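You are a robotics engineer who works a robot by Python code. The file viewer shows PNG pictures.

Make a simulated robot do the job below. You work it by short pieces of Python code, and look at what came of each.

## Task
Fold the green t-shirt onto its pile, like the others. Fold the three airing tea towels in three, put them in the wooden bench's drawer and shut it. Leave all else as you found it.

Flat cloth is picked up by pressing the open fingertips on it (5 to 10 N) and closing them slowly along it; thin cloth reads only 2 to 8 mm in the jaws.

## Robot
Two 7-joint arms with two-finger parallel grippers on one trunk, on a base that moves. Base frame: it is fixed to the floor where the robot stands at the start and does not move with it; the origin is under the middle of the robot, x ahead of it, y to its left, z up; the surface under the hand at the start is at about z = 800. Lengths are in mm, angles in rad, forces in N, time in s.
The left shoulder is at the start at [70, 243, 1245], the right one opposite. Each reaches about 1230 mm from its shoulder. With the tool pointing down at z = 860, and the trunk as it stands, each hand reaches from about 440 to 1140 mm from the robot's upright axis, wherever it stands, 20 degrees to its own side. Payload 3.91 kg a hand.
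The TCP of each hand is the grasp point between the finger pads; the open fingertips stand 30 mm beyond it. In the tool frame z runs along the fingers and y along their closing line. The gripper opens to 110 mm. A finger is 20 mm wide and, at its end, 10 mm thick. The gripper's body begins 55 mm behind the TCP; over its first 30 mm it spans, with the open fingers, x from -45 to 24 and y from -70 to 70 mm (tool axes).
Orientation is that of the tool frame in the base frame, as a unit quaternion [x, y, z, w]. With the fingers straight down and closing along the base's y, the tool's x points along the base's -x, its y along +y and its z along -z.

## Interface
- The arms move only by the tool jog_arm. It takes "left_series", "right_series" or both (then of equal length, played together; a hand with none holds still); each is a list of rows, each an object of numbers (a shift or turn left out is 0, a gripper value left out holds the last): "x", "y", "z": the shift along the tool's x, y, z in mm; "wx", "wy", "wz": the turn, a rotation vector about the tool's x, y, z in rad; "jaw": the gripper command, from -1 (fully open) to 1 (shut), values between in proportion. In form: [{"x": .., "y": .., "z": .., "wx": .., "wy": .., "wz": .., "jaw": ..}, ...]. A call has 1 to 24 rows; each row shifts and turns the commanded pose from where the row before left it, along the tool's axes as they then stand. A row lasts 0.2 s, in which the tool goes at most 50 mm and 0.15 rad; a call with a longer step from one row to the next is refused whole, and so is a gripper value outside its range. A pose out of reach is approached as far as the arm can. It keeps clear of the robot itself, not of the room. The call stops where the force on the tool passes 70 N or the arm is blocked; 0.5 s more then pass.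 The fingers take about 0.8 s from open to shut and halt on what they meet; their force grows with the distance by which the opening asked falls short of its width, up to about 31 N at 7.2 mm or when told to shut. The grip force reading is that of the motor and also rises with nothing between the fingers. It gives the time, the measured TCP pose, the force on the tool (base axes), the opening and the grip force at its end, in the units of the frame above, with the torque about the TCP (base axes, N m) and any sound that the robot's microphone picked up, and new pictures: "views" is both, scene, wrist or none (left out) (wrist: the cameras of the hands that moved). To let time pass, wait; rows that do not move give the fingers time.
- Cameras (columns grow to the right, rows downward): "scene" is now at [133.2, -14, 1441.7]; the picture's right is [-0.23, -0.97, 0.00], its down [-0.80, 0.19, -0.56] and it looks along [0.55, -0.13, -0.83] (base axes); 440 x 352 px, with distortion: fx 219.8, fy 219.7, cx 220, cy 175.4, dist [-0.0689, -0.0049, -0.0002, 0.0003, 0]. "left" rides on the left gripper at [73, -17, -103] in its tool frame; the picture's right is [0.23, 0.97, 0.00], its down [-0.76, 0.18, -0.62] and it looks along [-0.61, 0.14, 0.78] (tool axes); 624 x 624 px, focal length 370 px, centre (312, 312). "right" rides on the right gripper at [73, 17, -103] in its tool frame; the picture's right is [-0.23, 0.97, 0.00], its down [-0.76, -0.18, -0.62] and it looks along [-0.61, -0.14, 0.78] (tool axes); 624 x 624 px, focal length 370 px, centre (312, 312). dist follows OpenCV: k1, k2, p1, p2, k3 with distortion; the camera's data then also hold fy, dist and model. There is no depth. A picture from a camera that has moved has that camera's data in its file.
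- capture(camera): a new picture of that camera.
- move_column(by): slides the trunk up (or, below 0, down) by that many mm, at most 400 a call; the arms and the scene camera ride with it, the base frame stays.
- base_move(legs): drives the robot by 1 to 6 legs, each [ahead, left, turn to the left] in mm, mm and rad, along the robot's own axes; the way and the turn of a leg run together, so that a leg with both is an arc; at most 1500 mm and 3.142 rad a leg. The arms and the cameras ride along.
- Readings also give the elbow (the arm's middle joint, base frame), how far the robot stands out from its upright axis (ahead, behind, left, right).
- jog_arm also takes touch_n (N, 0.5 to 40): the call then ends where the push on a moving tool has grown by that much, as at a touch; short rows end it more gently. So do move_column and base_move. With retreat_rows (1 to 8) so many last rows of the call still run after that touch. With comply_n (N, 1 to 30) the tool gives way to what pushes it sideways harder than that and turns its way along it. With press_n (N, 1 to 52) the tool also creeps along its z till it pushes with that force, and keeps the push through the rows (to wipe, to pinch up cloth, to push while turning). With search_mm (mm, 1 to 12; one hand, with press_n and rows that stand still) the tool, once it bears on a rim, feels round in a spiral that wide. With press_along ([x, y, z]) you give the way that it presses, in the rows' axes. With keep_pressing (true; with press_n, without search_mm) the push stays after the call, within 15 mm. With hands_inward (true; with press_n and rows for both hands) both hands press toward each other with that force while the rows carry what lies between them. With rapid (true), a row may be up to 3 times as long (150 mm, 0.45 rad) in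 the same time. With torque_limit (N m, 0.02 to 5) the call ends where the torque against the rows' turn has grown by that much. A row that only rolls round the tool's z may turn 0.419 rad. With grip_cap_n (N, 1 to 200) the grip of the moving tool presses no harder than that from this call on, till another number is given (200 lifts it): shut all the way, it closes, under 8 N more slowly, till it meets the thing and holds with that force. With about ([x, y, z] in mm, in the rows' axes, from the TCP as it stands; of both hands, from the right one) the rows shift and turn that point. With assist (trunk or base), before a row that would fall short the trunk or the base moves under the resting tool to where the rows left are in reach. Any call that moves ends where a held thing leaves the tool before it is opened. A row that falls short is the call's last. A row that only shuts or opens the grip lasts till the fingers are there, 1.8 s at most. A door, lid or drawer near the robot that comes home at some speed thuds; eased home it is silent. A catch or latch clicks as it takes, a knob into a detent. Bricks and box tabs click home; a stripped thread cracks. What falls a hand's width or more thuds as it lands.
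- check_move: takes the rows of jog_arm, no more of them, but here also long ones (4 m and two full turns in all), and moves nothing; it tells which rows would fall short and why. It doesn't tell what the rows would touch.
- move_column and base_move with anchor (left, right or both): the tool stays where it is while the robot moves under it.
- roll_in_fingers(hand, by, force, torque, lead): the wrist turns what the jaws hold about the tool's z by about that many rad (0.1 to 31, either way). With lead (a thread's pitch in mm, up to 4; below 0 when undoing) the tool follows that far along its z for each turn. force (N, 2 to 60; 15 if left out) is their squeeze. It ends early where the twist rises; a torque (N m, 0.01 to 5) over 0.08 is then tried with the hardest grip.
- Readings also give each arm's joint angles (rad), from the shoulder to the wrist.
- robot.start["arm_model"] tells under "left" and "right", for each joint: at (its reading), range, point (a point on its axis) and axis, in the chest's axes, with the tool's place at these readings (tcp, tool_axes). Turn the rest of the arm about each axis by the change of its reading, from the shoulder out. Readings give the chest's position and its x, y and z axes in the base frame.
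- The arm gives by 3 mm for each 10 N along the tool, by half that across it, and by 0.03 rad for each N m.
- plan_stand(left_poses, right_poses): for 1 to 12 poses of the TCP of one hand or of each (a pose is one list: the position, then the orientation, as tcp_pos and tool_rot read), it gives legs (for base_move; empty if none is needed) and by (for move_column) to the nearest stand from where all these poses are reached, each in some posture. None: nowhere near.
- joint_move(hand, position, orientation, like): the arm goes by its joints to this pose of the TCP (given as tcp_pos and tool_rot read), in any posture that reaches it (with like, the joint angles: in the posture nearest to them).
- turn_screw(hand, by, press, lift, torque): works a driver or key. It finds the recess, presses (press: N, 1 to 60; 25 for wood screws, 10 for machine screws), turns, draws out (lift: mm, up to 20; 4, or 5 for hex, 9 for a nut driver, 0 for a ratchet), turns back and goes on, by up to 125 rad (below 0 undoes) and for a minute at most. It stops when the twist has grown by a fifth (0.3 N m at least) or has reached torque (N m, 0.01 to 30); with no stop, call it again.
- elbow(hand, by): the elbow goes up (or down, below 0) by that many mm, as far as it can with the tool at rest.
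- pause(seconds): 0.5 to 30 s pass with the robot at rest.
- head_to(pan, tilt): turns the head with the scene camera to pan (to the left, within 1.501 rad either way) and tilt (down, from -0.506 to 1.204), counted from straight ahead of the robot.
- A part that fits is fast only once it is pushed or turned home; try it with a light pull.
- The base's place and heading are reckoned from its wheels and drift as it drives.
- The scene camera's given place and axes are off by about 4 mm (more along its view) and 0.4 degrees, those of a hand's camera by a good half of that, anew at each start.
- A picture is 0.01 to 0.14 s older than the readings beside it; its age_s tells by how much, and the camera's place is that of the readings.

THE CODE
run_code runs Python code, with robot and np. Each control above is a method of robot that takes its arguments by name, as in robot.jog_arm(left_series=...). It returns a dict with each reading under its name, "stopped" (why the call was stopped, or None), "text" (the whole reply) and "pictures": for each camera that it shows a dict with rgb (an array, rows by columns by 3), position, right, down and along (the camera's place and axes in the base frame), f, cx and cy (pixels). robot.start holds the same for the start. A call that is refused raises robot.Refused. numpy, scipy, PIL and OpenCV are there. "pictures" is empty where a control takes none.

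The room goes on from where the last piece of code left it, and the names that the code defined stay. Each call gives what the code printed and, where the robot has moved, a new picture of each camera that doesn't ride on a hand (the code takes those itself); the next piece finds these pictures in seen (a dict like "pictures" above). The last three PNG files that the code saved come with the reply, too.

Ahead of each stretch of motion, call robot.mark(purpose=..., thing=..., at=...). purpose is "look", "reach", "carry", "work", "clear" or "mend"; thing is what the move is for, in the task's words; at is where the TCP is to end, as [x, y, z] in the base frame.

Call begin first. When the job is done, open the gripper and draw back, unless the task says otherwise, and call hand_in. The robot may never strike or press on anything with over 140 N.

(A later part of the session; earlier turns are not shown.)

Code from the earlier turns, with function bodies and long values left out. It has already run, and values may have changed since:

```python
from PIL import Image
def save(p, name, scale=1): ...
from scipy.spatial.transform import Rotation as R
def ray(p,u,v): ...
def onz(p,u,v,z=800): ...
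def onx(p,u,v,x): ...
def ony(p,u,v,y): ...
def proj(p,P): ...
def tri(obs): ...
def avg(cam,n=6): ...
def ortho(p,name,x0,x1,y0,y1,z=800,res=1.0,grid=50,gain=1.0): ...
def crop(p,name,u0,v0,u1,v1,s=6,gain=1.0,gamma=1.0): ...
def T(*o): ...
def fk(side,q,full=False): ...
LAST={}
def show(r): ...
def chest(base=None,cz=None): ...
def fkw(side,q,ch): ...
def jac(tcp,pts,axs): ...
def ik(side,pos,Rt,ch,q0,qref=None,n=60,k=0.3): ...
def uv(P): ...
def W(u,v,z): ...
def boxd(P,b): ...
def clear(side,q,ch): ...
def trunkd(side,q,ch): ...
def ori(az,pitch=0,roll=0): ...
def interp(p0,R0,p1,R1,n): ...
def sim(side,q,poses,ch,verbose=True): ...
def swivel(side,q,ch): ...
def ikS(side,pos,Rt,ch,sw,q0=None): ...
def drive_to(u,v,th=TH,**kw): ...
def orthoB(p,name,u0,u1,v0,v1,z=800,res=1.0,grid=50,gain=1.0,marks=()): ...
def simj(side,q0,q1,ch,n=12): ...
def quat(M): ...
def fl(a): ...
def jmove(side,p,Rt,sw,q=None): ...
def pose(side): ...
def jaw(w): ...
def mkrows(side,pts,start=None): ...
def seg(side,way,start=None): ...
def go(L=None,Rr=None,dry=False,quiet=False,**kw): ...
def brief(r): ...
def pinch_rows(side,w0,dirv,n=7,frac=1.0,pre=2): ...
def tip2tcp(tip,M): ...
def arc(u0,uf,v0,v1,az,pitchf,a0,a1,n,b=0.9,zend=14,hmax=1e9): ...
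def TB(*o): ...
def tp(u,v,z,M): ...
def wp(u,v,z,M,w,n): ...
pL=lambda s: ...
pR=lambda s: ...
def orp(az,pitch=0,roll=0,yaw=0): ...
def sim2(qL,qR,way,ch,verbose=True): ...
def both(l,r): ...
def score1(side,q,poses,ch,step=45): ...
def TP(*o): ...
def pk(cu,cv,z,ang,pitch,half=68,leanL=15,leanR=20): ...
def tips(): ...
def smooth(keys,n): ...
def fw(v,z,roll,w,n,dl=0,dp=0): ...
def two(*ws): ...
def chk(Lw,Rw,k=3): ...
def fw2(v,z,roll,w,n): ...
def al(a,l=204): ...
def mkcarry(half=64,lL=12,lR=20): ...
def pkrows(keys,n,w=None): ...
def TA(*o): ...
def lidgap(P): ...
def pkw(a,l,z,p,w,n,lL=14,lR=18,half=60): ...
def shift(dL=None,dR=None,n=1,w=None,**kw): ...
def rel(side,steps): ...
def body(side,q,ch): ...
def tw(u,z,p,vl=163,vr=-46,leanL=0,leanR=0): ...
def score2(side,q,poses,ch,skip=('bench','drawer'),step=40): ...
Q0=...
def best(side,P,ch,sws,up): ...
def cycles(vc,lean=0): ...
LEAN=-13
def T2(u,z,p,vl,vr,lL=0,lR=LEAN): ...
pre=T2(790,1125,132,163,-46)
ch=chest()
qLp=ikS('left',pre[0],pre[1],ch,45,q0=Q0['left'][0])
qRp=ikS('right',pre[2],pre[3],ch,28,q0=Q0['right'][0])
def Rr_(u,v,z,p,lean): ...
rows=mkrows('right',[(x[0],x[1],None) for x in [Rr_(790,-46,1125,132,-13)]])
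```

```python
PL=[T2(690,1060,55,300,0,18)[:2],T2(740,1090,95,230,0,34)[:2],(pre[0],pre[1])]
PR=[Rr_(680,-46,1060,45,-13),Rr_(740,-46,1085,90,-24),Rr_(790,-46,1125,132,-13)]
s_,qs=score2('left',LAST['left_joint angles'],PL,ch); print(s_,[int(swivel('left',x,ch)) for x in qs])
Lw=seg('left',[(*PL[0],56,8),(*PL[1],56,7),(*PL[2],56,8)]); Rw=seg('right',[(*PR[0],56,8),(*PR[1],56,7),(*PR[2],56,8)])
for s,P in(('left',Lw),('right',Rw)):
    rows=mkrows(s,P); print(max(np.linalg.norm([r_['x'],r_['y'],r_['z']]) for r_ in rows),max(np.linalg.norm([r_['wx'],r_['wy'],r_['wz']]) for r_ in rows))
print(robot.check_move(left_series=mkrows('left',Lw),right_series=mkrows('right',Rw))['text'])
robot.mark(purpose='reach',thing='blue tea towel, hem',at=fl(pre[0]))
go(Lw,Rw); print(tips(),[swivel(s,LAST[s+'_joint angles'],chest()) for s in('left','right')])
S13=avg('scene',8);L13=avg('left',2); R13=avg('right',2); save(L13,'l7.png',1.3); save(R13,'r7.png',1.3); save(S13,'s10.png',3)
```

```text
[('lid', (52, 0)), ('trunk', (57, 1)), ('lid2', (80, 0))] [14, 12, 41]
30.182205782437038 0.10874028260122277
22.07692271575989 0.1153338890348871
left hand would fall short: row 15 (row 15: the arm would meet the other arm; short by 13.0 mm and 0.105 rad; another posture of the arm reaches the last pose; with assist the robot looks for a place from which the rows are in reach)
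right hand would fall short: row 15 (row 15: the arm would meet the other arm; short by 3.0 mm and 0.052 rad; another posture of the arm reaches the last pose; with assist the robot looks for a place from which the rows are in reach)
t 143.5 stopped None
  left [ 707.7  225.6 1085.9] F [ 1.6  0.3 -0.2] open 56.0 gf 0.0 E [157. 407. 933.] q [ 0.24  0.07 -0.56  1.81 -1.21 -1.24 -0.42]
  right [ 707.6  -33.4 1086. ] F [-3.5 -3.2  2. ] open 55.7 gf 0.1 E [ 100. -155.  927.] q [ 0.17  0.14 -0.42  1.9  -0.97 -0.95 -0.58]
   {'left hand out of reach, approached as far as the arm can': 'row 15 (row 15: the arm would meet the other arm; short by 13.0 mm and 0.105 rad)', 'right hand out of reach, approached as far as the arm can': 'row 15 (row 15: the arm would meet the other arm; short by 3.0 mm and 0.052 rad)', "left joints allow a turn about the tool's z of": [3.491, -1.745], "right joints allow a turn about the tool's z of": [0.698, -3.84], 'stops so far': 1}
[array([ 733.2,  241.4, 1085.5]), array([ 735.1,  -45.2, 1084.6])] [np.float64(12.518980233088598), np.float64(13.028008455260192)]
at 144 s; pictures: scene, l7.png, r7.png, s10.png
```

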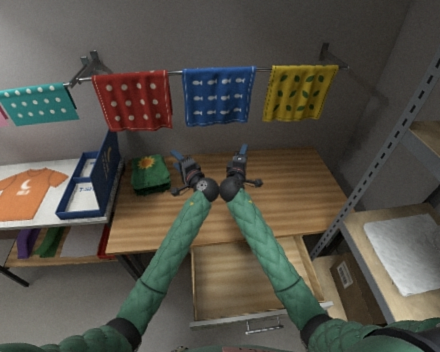

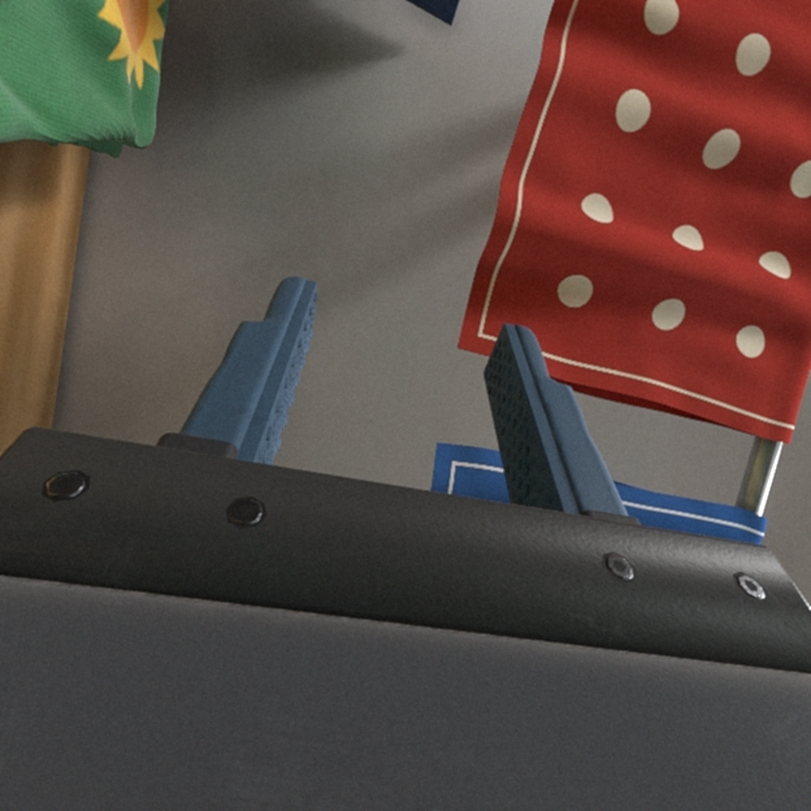

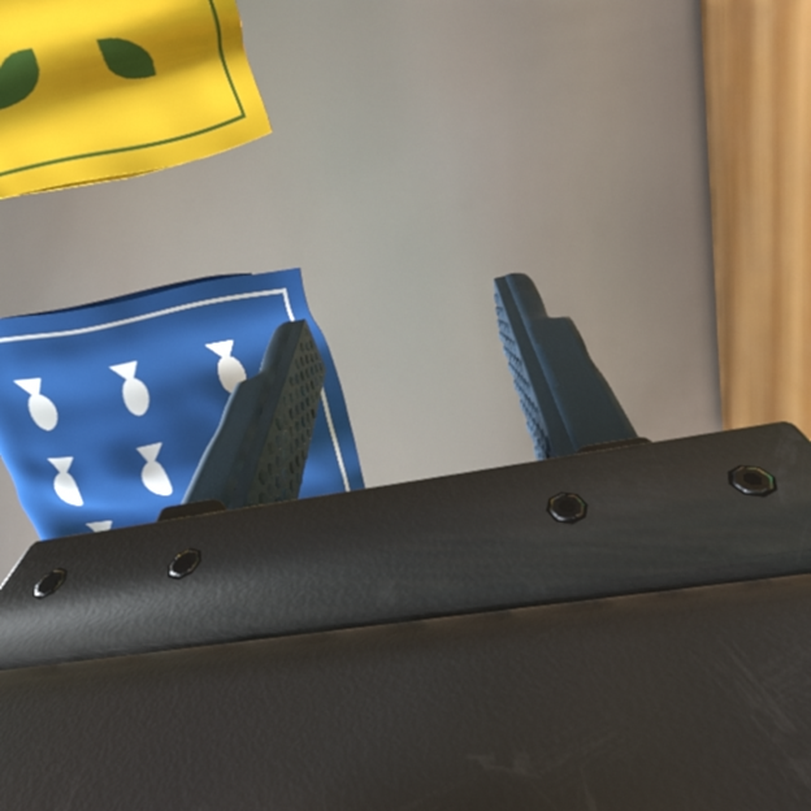

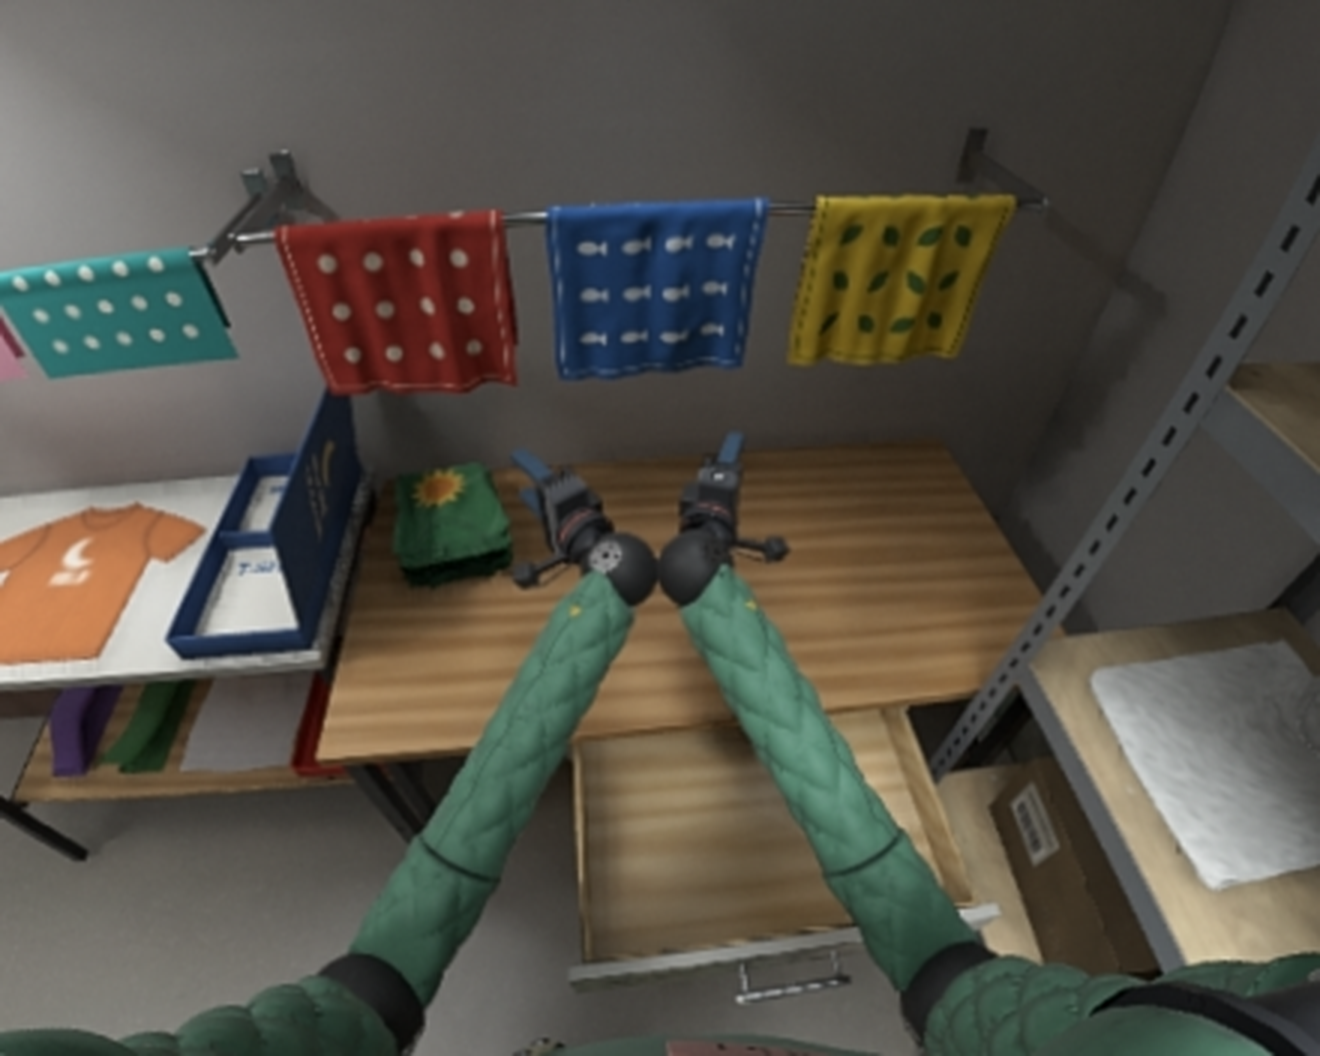

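```python
def TS(*o):
    X,e=tri([(p,u/s,v/s) for p,u,v,s in o]); return np.round(uv(X),1), np.abs(e).max()
print('blue BL',TS((L13,437,443,1.3),(S13,562,379,3)))
print('blue BR',TS((R13,301,268,1.3),(S13,743,368,3)))
print('red BR',TS((L13,458,347,1.3),(S13,517,385,3)))
print('yel BL',TS((R13,272,131,1.3),(S13,789,363,3)))
print('red TR',TS((L13,793,441,1.3),(S13,500,212,3)))
def safe(Lw=None,Rw=None,lim=8,**kw):
    a={}
    for s,P in(('left',Lw),('right',Rw)):
        if P is not None: a[s+'_series']=mkrows(s,P)
    txt=robot.check_move(**a)['text']
    n=len(Lw if Lw is not None else Rw)
    hl=pose('left'); hr=pose('right')
    way=[((Lw[i][0],Lw[i][1]) if Lw is not None else hl)+((Rw[i][0],Rw[i][1]) if Rw is not None else hr) for i in range(n)]
    qL,qR,w=sim2(LAST['left_joint angles'],LAST['right_joint angles'],way,chest(),verbose=False)
    bad={k:int(v) for k,v in w.items() if k.split('.')[-1] in('shelf','lid','lid2','wall','towels','rear','table2','ERR') and v<lim}
    print('plan',{k:int(v) for k,v in w.items() if v<25},'swivel',int(swivel('left',qL,chest())),int(swivel('right',qR,chest())))
    if txt!='every row is in reach' or bad:
        print('NOT RUN',txt,bad); raise RuntimeError('gate')
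    r=go(Lw,Rw,**kw); print('  tips',tips()); return r
```

```text
blue BL (array([ 865. ,  185.1, 1131.7]), np.float64(1.2))
blue BR (array([ 851.1,  -74.5, 1140. ]), np.float64(3.7))
red BR (array([ 859.7,  246.4, 1130.7]), np.float64(4.1))
yel BL (array([ 858.2, -144.1, 1138.3]), np.float64(4.4))
red TR (array([ 866. ,  232.2, 1367.8]), np.float64(3.1))
at 144 s; pictures: none, as the robot has not moved
```

```python
pre=T2(795,1120,132,165,-53)
Lw=seg('left',[(*T2(765,1100,112,225,0,26)[:2],56,4),(pre[0],pre[1],56,6)]); Rw=seg('right',[(*Rr_(765,-53,1100,110,-20),56,4),(pre[2],pre[3],56,6)])
safe(Lw,Rw)
L14=avg('left',2); R14=avg('right',2); save(L14,'l7.png',1.3); save(R14,'r7.png',1.3)
print([np.degrees(R.from_matrix(pose(s)[1].T@M_).as_rotvec()) for s,M_ in(('left',pre[1]),('right',pre[3]))])
```

```text
plan {'arms': -4} swivel 41 31
t 146.7 stopped None
  left [ 773.9  163.6 1099.9] F [ 2.6  0.9 -1.2] open 56.0 gf 0.0 E [ 272.  520. 1002.] q [ 0.5   0.31 -0.89  1.48 -1.88 -1.03  0.54]
  right [ 773.5  -46.9 1100.9] F [-5.1 -4.2  1.4] open 55.7 gf 0.2 E [ 187. -240.  973.] q [ 0.36  0.3  -0.61  1.52 -1.96 -0.98  0.67]
   {"left joints allow a turn about the tool's z of": [4.014, -2.443], "right joints allow a turn about the tool's z of": [2.269, -3.491], 'stops so far': 1}
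  tips [array([ 796.3,  163.6, 1119.9]), array([ 795.1,  -53.8, 1120.5])]
[array([-0.27, -0.08,  0.05]), array([-0.1 , -0.33,  0.14])]
at 147 s; pictures: scene, l7.png, r7.png
```

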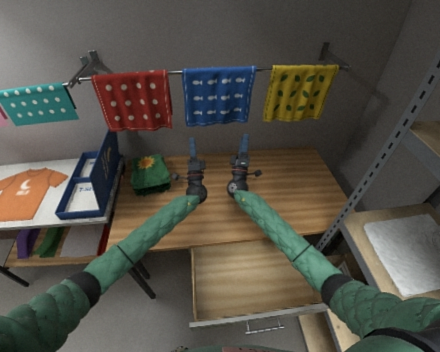

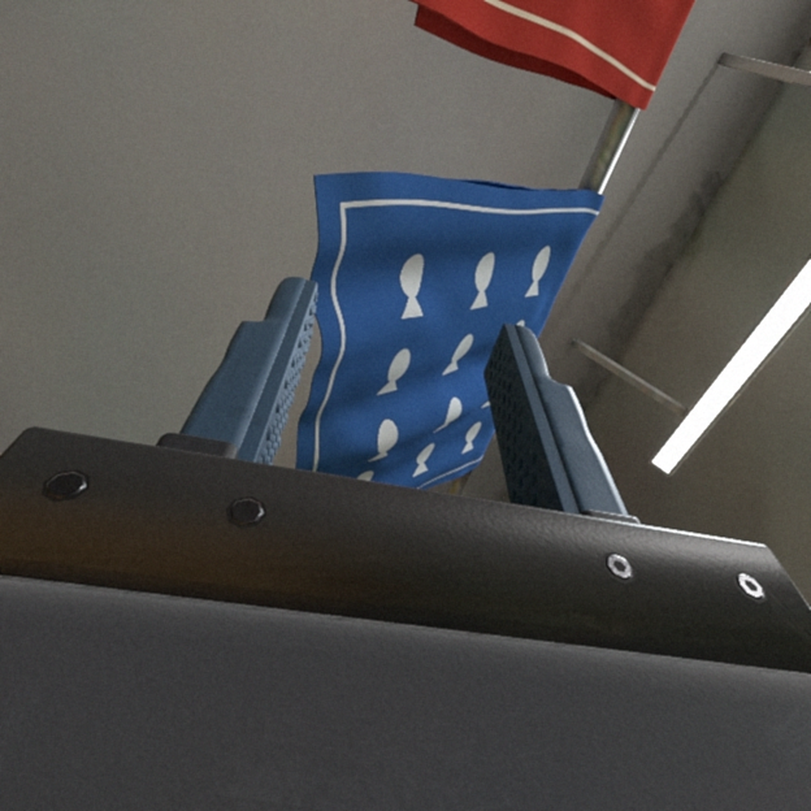

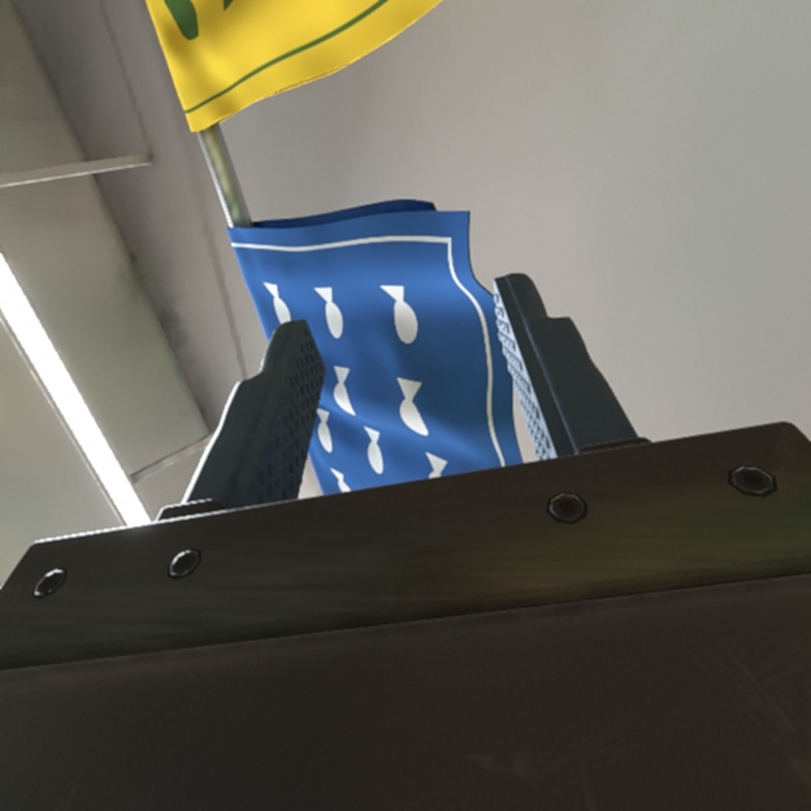

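```python
print('BL',TS((L13,437,443,1.3),(L14,314,175,1.3)))
print('BR',TS((R13,301,268,1.3),(R14,469,211,1.3)))
print('back BR',TS((R13,251,274,1.3),(R14,434,203,1.3)))
print('line corner L',TS((L13,453,462,1.3),(L14,343,204,1.3)),'R',TS((R13,286,290,1.3),(R14,451,238,1.3)))
print('red TR',TS((L13,793,441,1.3),(L14,646,109,1.3)))
for px in((314,175),(316,215),(316,250),(310,280)): print('L hem',uv(onz(L14,px[0]/1.3,px[1]/1.3,1133)))
for px in((469,211),(469,240),(471,268),(490,292)): print('R hem',uv(onz(R14,px[0]/1.3,px[1]/1.3,1135)))
```

```text
BL (array([ 873.4,  182.9, 1133.3]), np.float64(0.6))
BR (array([ 862.4,  -78. , 1143.4]), np.float64(0.0))
back BR (array([ 881.3,  -82.4, 1178.8]), np.float64(0.2))
line corner L (array([ 867.4,  174.1, 1144.4]), np.float64(0.4)) R (array([ 862.1,  -68.3, 1155.1]), np.float64(0.1))
red TR (array([ 866.4,  229.1, 1367.7]), np.float64(0.2))
L hem [ 872.84  183.37 1133.  ]
L hem [ 868.64  169.73 1133.  ]
L hem [ 865.88  156.5  1133.  ]
L hem [ 867.56  142.32 1133.  ]
R hem [ 851.97  -79.05 1135.  ]
R hem [ 849.3   -68.93 1135.  ]
R hem [ 847.82  -58.56 1135.  ]
R hem [ 857.39  -46.03 1135.  ]
at 147 s; pictures: none, as the robot has not moved
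```

```python
def hemgrab(cL,cR,Ml,Mr,back=45):
    Lw=seg('left',[(tp(*cL,Ml)-back*Ml[:,2],Ml,56,2),(tp(*cL,Ml),Ml,56,3),(None,None,40,1),(None,None,28,1),(None,None,16,1),(None,None,0,3)])
    Rw=seg('right',[(tp(*cR,Mr)-back*Mr[:,2],Mr,56,2),(tp(*cR,Mr),Mr,56,3),(None,None,40,1),(None,None,28,1),(None,None,16,1),(None,None,0,3)])
    return Lw,Rw
Lw,Rw=hemgrab((864,163,1161),(860,-57,1169),pre[1],pre[3])
safe(Lw,Rw)
L15=avg('left',2); R15=avg('right',2); save(L15,'l7.png',1.3); save(R15,'r7.png',1.3)
```

```text
plan {} swivel 41 31
t 150.7 stopped None
  left [ 839.9  163.9 1141.6] F [ 2.6  0.8 -1.3] open 1.9 gf 31.0 E [ 319.  502. 1030.] q [ 0.6   0.28 -0.87  1.39 -1.86 -0.98  0.56]
  right [ 837.7  -49.9 1150. ] F [-5.4 -3.9  1.8] open 1.9 gf 31.2 E [ 241. -225.  997.] q [ 0.48  0.27 -0.59  1.44 -1.93 -0.9   0.67]
   {'left_mean force': [2.58, 0.53, -1.12], 'right_mean force': [-5.29, -3.57, 1.66], "left joints allow a turn about the tool's z of": [4.014, -2.443], "right joints allow a turn about the tool's z of": [2.269, -3.84], 'stops so far': 1}
  tips [array([ 862.1,  163.7, 1161.7]), array([ 859.4,  -56.4, 1169.6])]
at 151 s; pictures: scene, l7.png, r7.png
```

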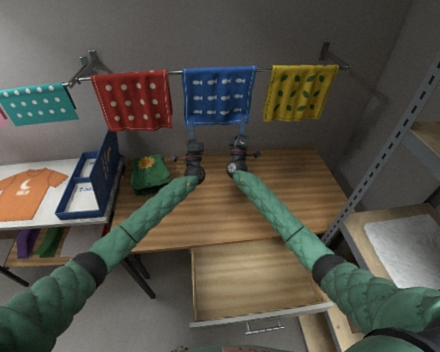

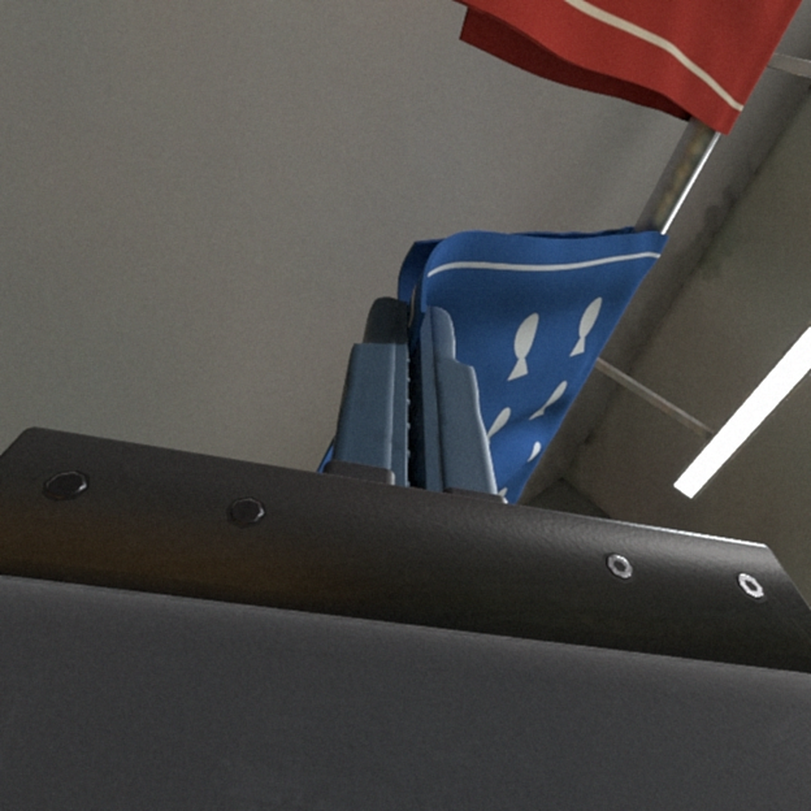

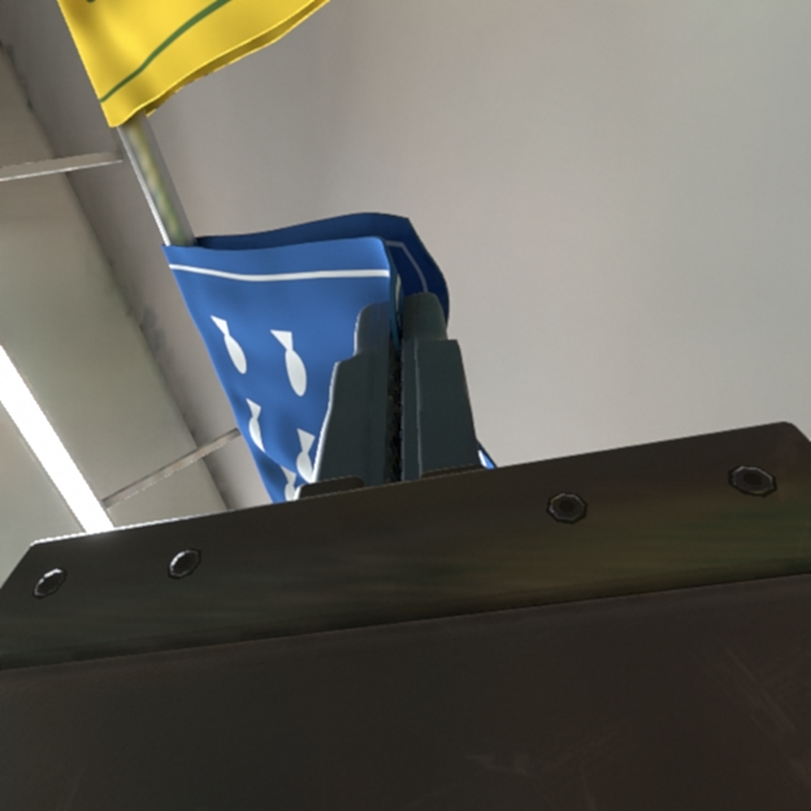

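```python
def trows(keys,n,w=None,lL=0,lR=LEAN):
    """keys: (u,z,vc,pitch,half,dzL)"""
    K=smooth(keys,n); Lw=[];Rw=[]
    for k in K:
        b_=T2(k[0],k[1],k[3],k[2]+k[4],k[2]-k[4],lL,lR)
        Lw.append((b_[0]+W(0,0,k[5]),b_[1],w)); Rw.append((b_[2]-W(0,0,k[5]),b_[3],w))
    return Lw,Rw
robot.mark(purpose='carry',thing='blue tea towel, off the rail',at=fl(W(550,190,1295)))
Lw,Rw=trows([(861,1165.6,53.6,132,110,-4),(790,1195,55,132,112,0),(690,1255,58,132,112,0),(570,1318,66,130,112,0)],16)
safe(Lw,Rw)
S14=avg('scene',6);L15=avg('left',1); R15=avg('right',1); save(L15,'l7.png',1.3); save(R15,'r7.png',1.3); save(S14,'s10.png',3)
```

```text
plan {'r.jm': 24} swivel 30 20
t 155.1 stopped None
  left [ 546.1  178.  1297.9] F [ 2.3  0.9 -1.3] open 1.9 gf 31.0 E [163. 568. 966.] q [ 0.27  0.39 -0.8   2.22 -1.58 -0.89 -0.11]
  right [ 546.4  -38.4 1298.8] F [-4.8 -4.1  1.4] open 1.9 gf 30.8 E [  39. -239.  933.] q [ 0.07  0.3  -0.45  2.27 -1.62 -0.74  0.02]
   {"left joints allow a turn about the tool's z of": [2.793, -2.967], "right joints allow a turn about the tool's z of": [2.967, -3.142], 'stops so far': 1}
  tips [array([ 568.9,  178. , 1317.3]), array([ 568.8,  -45.2, 1317.7])]
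at 160 s; pictures: scene, l7.png, r7.png, s10.png
```

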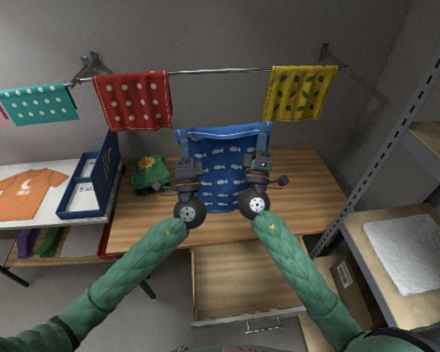

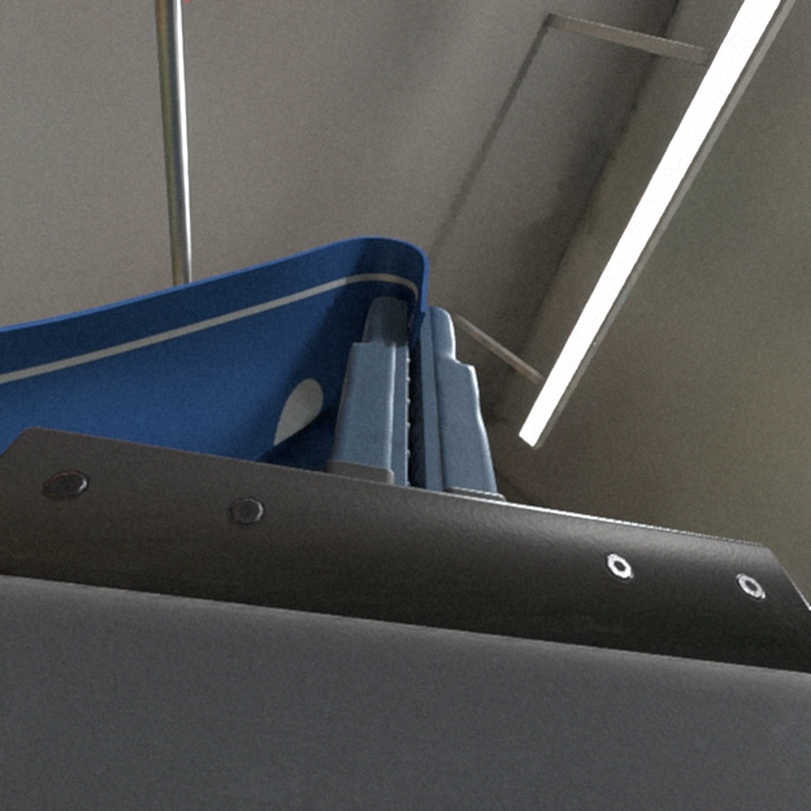

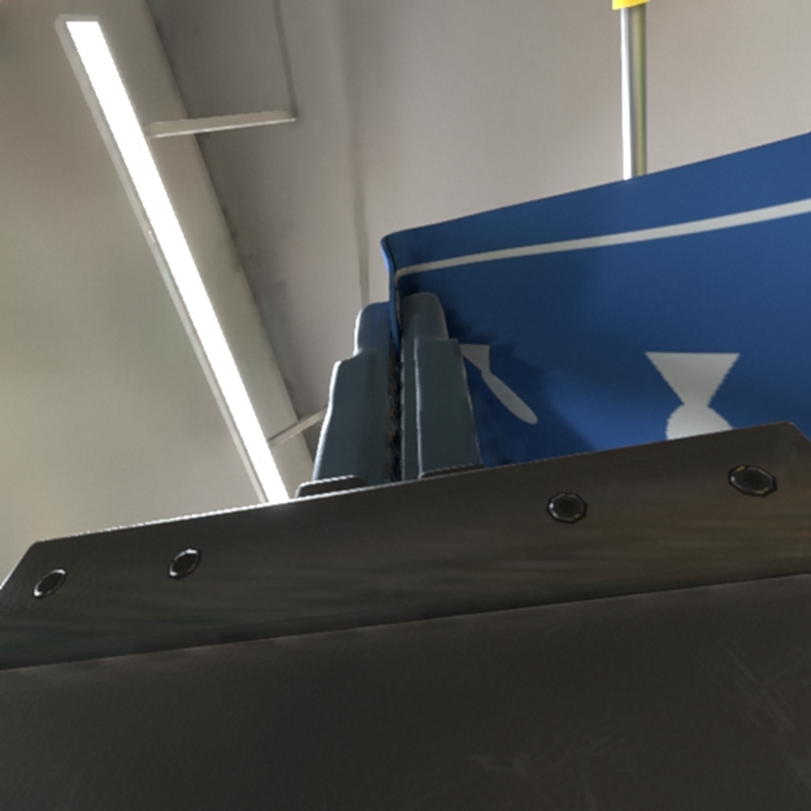

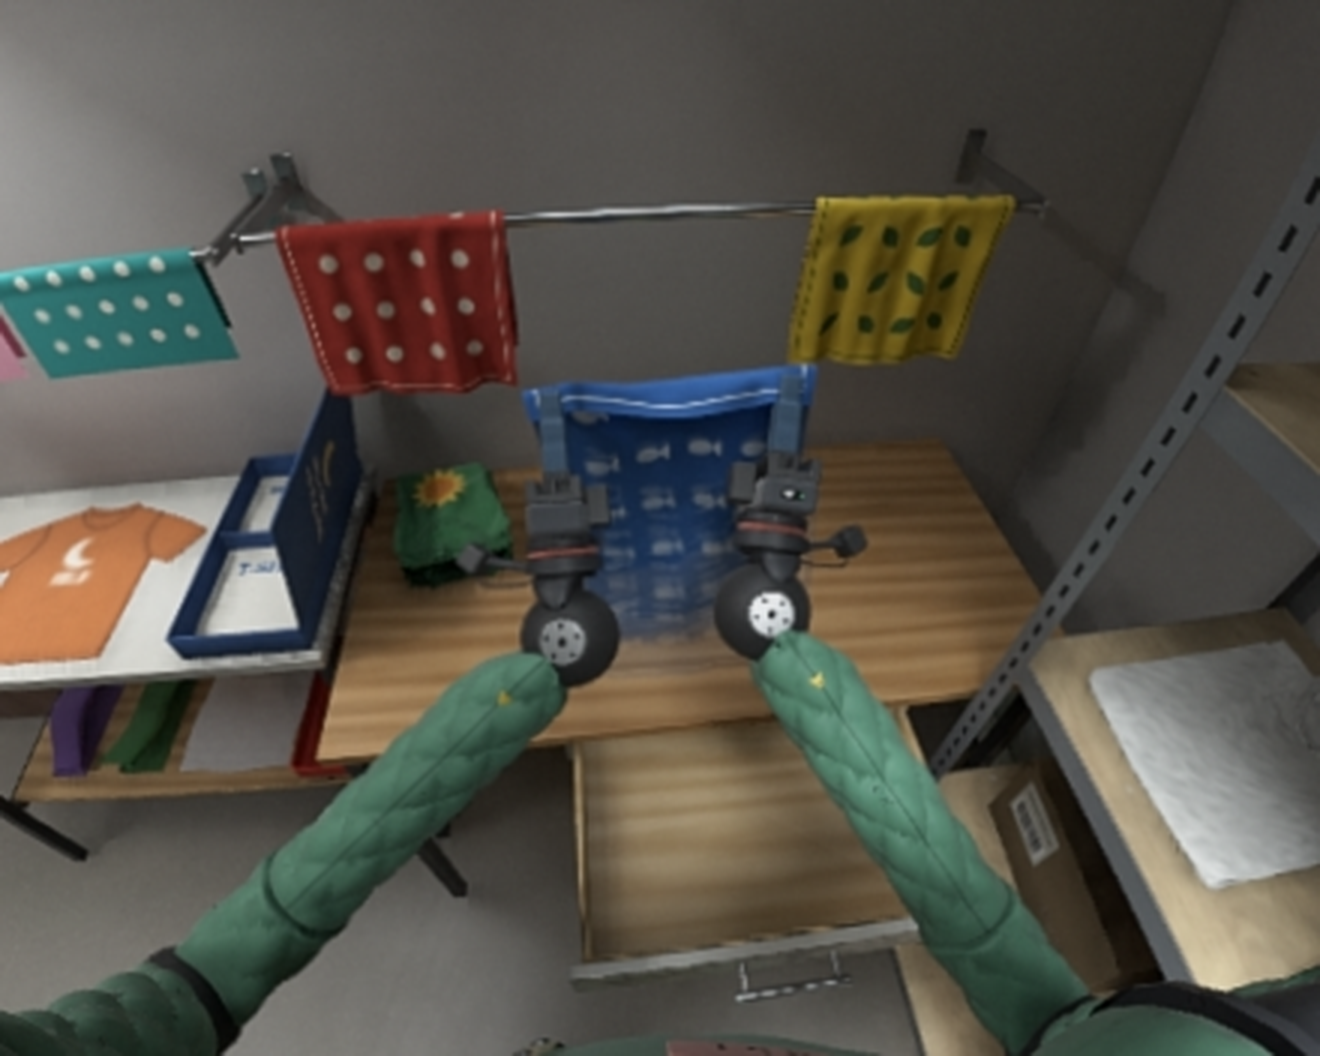

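```python
S14=robot.capture(camera='scene')['pictures']['scene']; crop(S14,'c.png',165,110,285,240,s=7,gain=1.5)
def ease(keys,n):
    from scipy.interpolate import PchipInterpolator
    K=np.array(keys,float); s=np.r_[0,np.cumsum(np.linalg.norm(np.diff(K[:,:3],axis=0),axis=1)+1e-3)]
    t=np.linspace(0,1,n+1)[1:]; return PchipInterpolator(s,K)(s[-1]*(t-np.sin(2*np.pi*t)/(2*np.pi)*0.85))
def krows(K,w=None,lL=0,lR=LEAN):
    Lw=[];Rw=[]
    for k in K:
        b_=T2(k[0],k[1],k[3],k[2]+k[4],k[2]-k[4],lL,lR); Lw.append((b_[0],b_[1],w)); Rw.append((b_[2],b_[3],w))
    return Lw,Rw
P=[T2(u_,z_,p_,70+112,70-112) for u_,z_,p_ in((822,1262,112),(750,1160,88),(680,1090,62),(600,1010,35),(520,935,14),(585,868,4),(645,812,-12))]
_=sim2(LAST['left_joint angles'],LAST['right_joint angles'],P,chest())
```

```text
L [ 794.  182. 1251.] [ 0.52  0.29 -0.68  1.8  -1.11 -0.77 -0.22] R [ 795.  -35. 1251.] [ 0.4   0.19 -0.41  1.81 -1.16 -0.66 -0.28] 
     EL [ 282.  514. 1010.] ER [ 209. -188.  971.] {}
L [ 720.  182. 1161.] [ 0.41  0.34 -0.72  1.98 -0.65 -1.02 -0.56] R [ 721.  -35. 1161.] [ 0.28  0.28 -0.47  2.   -0.67 -0.95 -0.7 ] 
     EL [230. 540. 987.] ER [ 145. -231.  955.] {}
L [ 654.  182. 1104.] [ 0.36  0.34 -0.71  2.09 -0.27 -1.38 -0.75] R [ 654.  -35. 1104.] [ 0.24  0.3  -0.48  2.11 -0.34 -1.36 -0.95] 
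     EL [211. 540. 978.] ER [ 125. -244.  952.] {}
L [ 583.  182. 1035.] [ 0.31  0.3  -0.66  2.11  0.02 -1.71 -0.82] R [ 583.  -35. 1034.] [ 0.2   0.28 -0.46  2.14 -0.13 -1.74 -1.09] 
     EL [185. 521. 961.] ER [ 107. -234.  944.] {}
L [513. 182. 964.] [ 0.22  0.26 -0.62  2.08  0.2  -1.91 -0.82] R [513. -35. 963.] [ 0.13  0.27 -0.45  2.11 -0.01 -1.98 -1.14] 
     EL [142. 504. 943.] ER [  72. -223.  933.] {'l.jm': 10, 'r.jm': 2}
L [583. 182. 898.] [ 0.3   0.21 -0.58  1.8   0.31 -1.88 -0.89] R [583. -35. 897.] [ 0.24  0.21 -0.43  1.82  0.06 -1.97 -1.19] 
     EL [184. 476. 951.] ER [ 129. -198.  942.] {'l.jm': 10, 'r.jm': 2}
L [651. 182. 841.] [ 0.44  0.13 -0.53  1.43  0.44 -1.93 -0.99] R [651. -35. 841.] [ 0.4   0.14 -0.43  1.44  0.13 -2.03 -1.28] 
     EL [253. 431. 977.] ER [ 214. -163.  970.] {'l.bench': 7, 'l.drawer': 37, 'l.jm': 7, 'r.bench': 7, 'r.drawer': 37, 'r.jm': -2}
at 160 s; pictures: c.png
```

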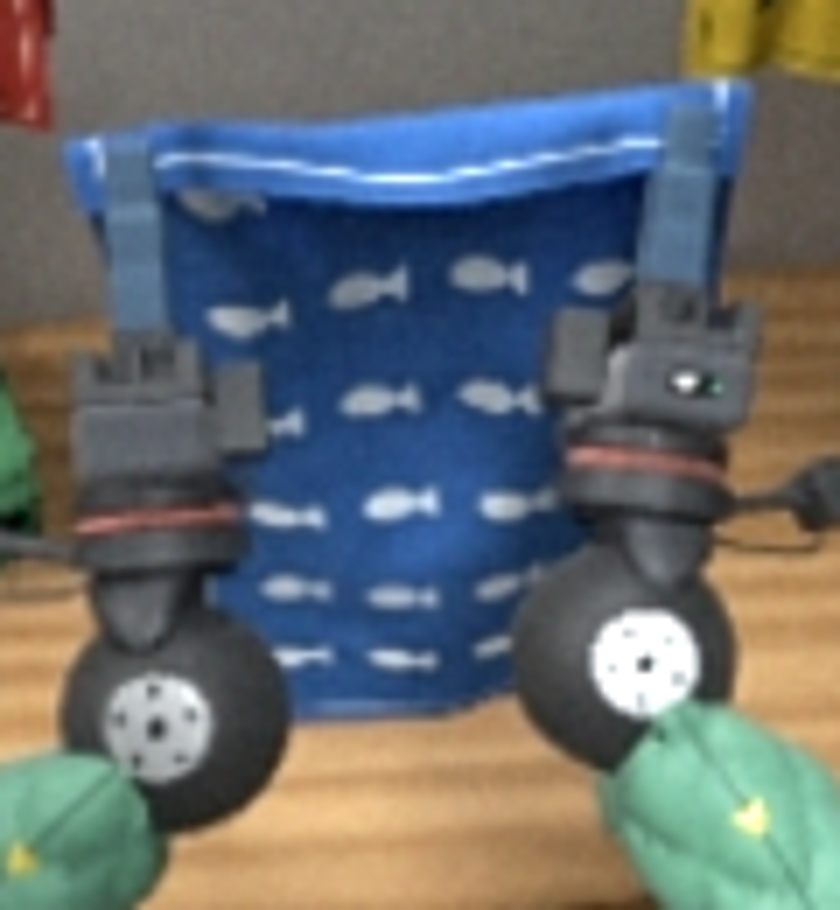

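```python
robot.mark(purpose='carry',thing='blue tea towel, lay it on the bench',at=fl(W(520,183,965)))
Lw,Rw=krows(ease([(569,1317.5,66.4,130,111.6),(700,1295,68,121,113),(825,1262,70,112,113.5)],14))
safe(Lw,Rw)
ps=[robot.capture(camera='scene')['pictures']['scene'] for i in range(4)]
Image.fromarray(np.hstack([p['rgb'][100:220,170:280] for p in ps])).resize((1540,420),Image.BICUBIC).save('c.png')
```

```text
plan {'r.jm': 24} swivel 33 19
t 163.8 stopped None
  left [ 798.6  183.7 1248.6] F [ 2.3  0.7 -1.4] open 1.9 gf 30.9 E [ 283.  516. 1007.] q [ 0.51  0.29 -0.68  1.81 -1.12 -0.76 -0.22]
  right [ 799.2  -37.5 1250. ] F [-4.4 -3.6  1.9] open 1.9 gf 30.9 E [ 211. -191.  971.] q [ 0.4   0.2  -0.42  1.82 -1.17 -0.67 -0.26]
   {"left joints allow a turn about the tool's z of": [3.84, -2.094], "right joints allow a turn about the tool's z of": [1.396, -3.84], 'stops so far': 1}
  tips [array([ 826.4,  183.7, 1259.9]), array([ 826.2,  -44.4, 1261. ])]
at 165 s; pictures: scene, c.png
```

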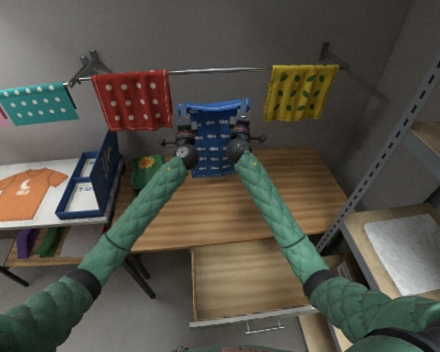

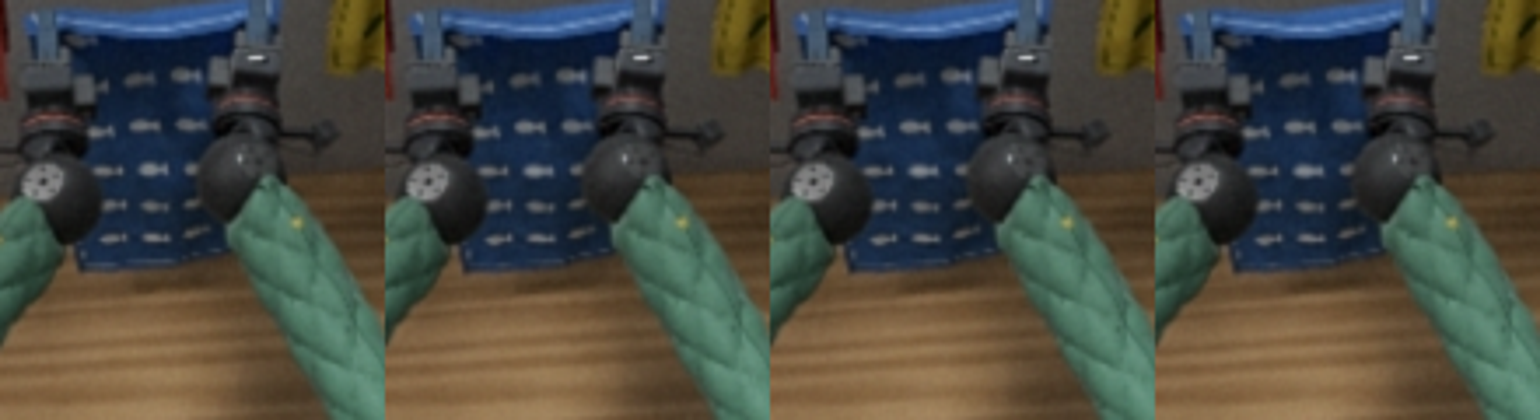

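```python
p=ps[-1]
for px in((192,177.5),(212,177),(233,174)):
    o,d=ray(p,*px); o=uv(o); d=uv(d); print([np.round(o+d*(uu-o[0])/d[0]) for uu in(815,825,835,845)])
```

```text
[array([815., 192., 867.]), array([825., 192., 856.]), array([835., 193., 846.]), array([845., 194., 835.])]
[array([815.,  93., 858.]), array([825.,  92., 848.]), array([835.,  91., 837.]), array([845.,  91., 826.])]
[array([815., -13., 867.]), array([825., -15., 857.]), array([835., -17., 846.]), array([845., -19., 836.])]
at 165 s; pictures: none, as the robot has not moved
```

```python
K=smooth([(826,1260.5,70,112,113.5),(821,1224,70,106,113.5),(790,1198,70,98,113.5),(680,1085,70,62,113.5),(600,1003,70,36,113.5),(520,930,70,18,113.5)],22)
Lw,Rw=krows(K); safe(Lw,Rw)
S15=avg('scene',8);L15=avg('left',1); R15=avg('right',1); save(L15,'l7.png',1.3); save(R15,'r7.png',1.3); orthoB(S15,'o8.png',450,950,-200,350,gain=1.5,res=0.6,z=802)
```

```text
plan {'l.jm': 16, 'r.jm': 10} swivel 23 21
t 169.8 stopped None
  left [508.4 182.8 960.7] F [0.5 0.  0. ] open 1.9 gf 30.9 E [138. 527. 945.] q [ 0.21  0.3  -0.66  2.1   0.17 -1.83 -0.79]
  right [510.1 -38.5 958.8] F [-0.1 -0.3  0.3] open 1.9 gf 30.9 E [  63. -247.  938.] q [ 0.11  0.32 -0.48  2.13 -0.01 -1.9  -1.09]
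   {"left joints allow a turn about the tool's z of": [3.665, -1.396], "right joints allow a turn about the tool's z of": [1.396, -3.316], 'stops so far': 1}
  tips [array([517.5, 182.6, 932.1]), array([519.1, -45.2, 931. ])]
at 170 s; pictures: scene, l7.png, r7.png, o8.png
```

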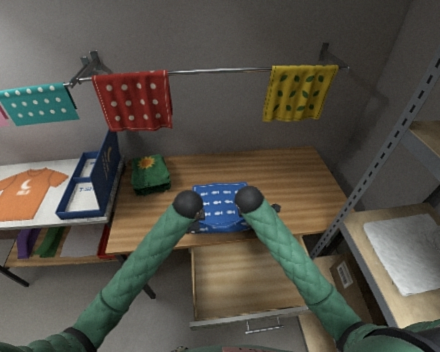

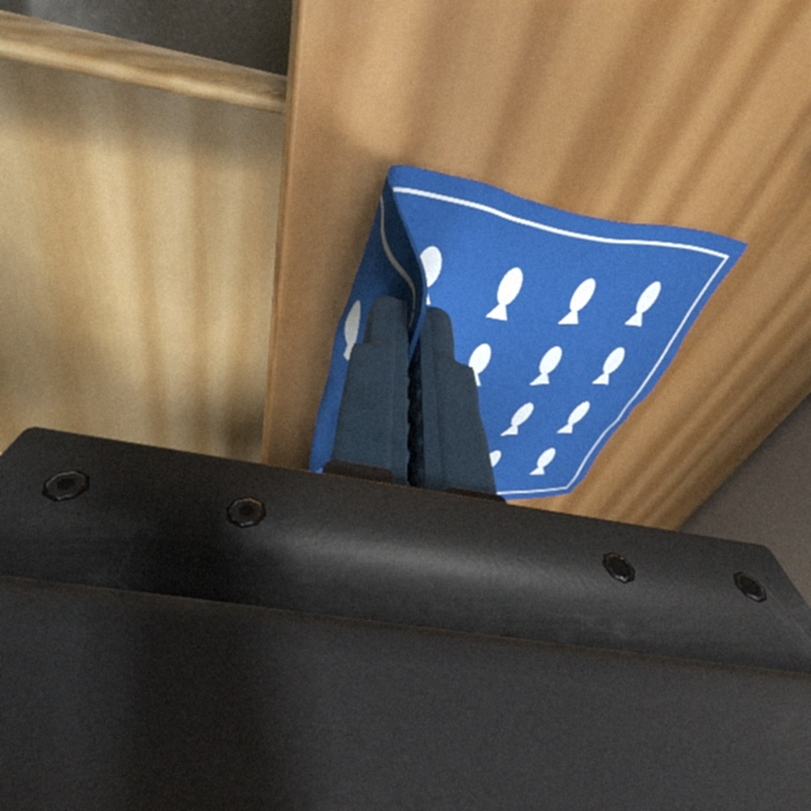

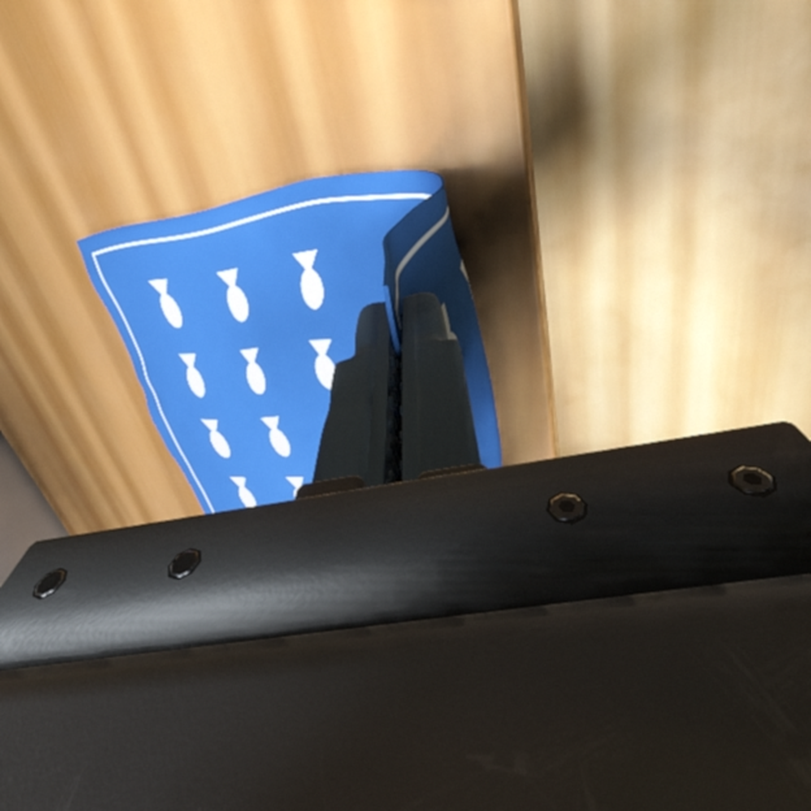

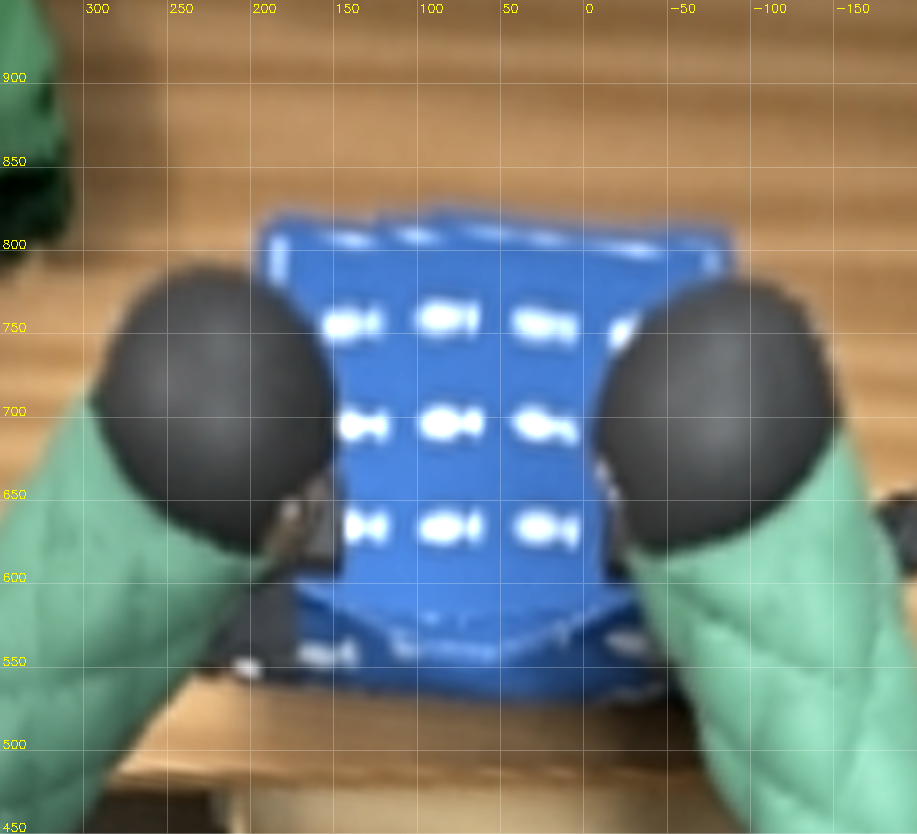

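```python
def PB(p,u_,v_,z=802,s=1.3): return np.round(uv(onz(p,u_/s,v_/s,z))[:2],1)
print('far L',PB(L15,747,244),'far R',PB(R15,78,240),PB(L15,570,493))
print('left edge',[PB(L15,*x) for x in((660,226),(560,210),(480,183),(420,168))])
print('right edge',[PB(R15,*x) for x in((150,221),(230,202),(320,177),(410,170))])
orthoB(L15,'ol.png',480,860,-110,240,res=0.45,grid=20,z=802); orthoB(R15,'or.png',480,860,-110,240,res=0.45,grid=20,z=802)
```

```text
far L [828.6 186.3] far R [822.1 -98.3] [819.1 -95.5]
left edge [array([739. , 189.1]), array([657. , 189.2]), array([599.3, 196.5]), array([563. , 198.7])]
right edge [array([745.4, -98. ]), array([675. , -96.7]), array([608.4, -97.1]), array([555. , -89.4])]
at 170 s; pictures: ol.png, or.png
```

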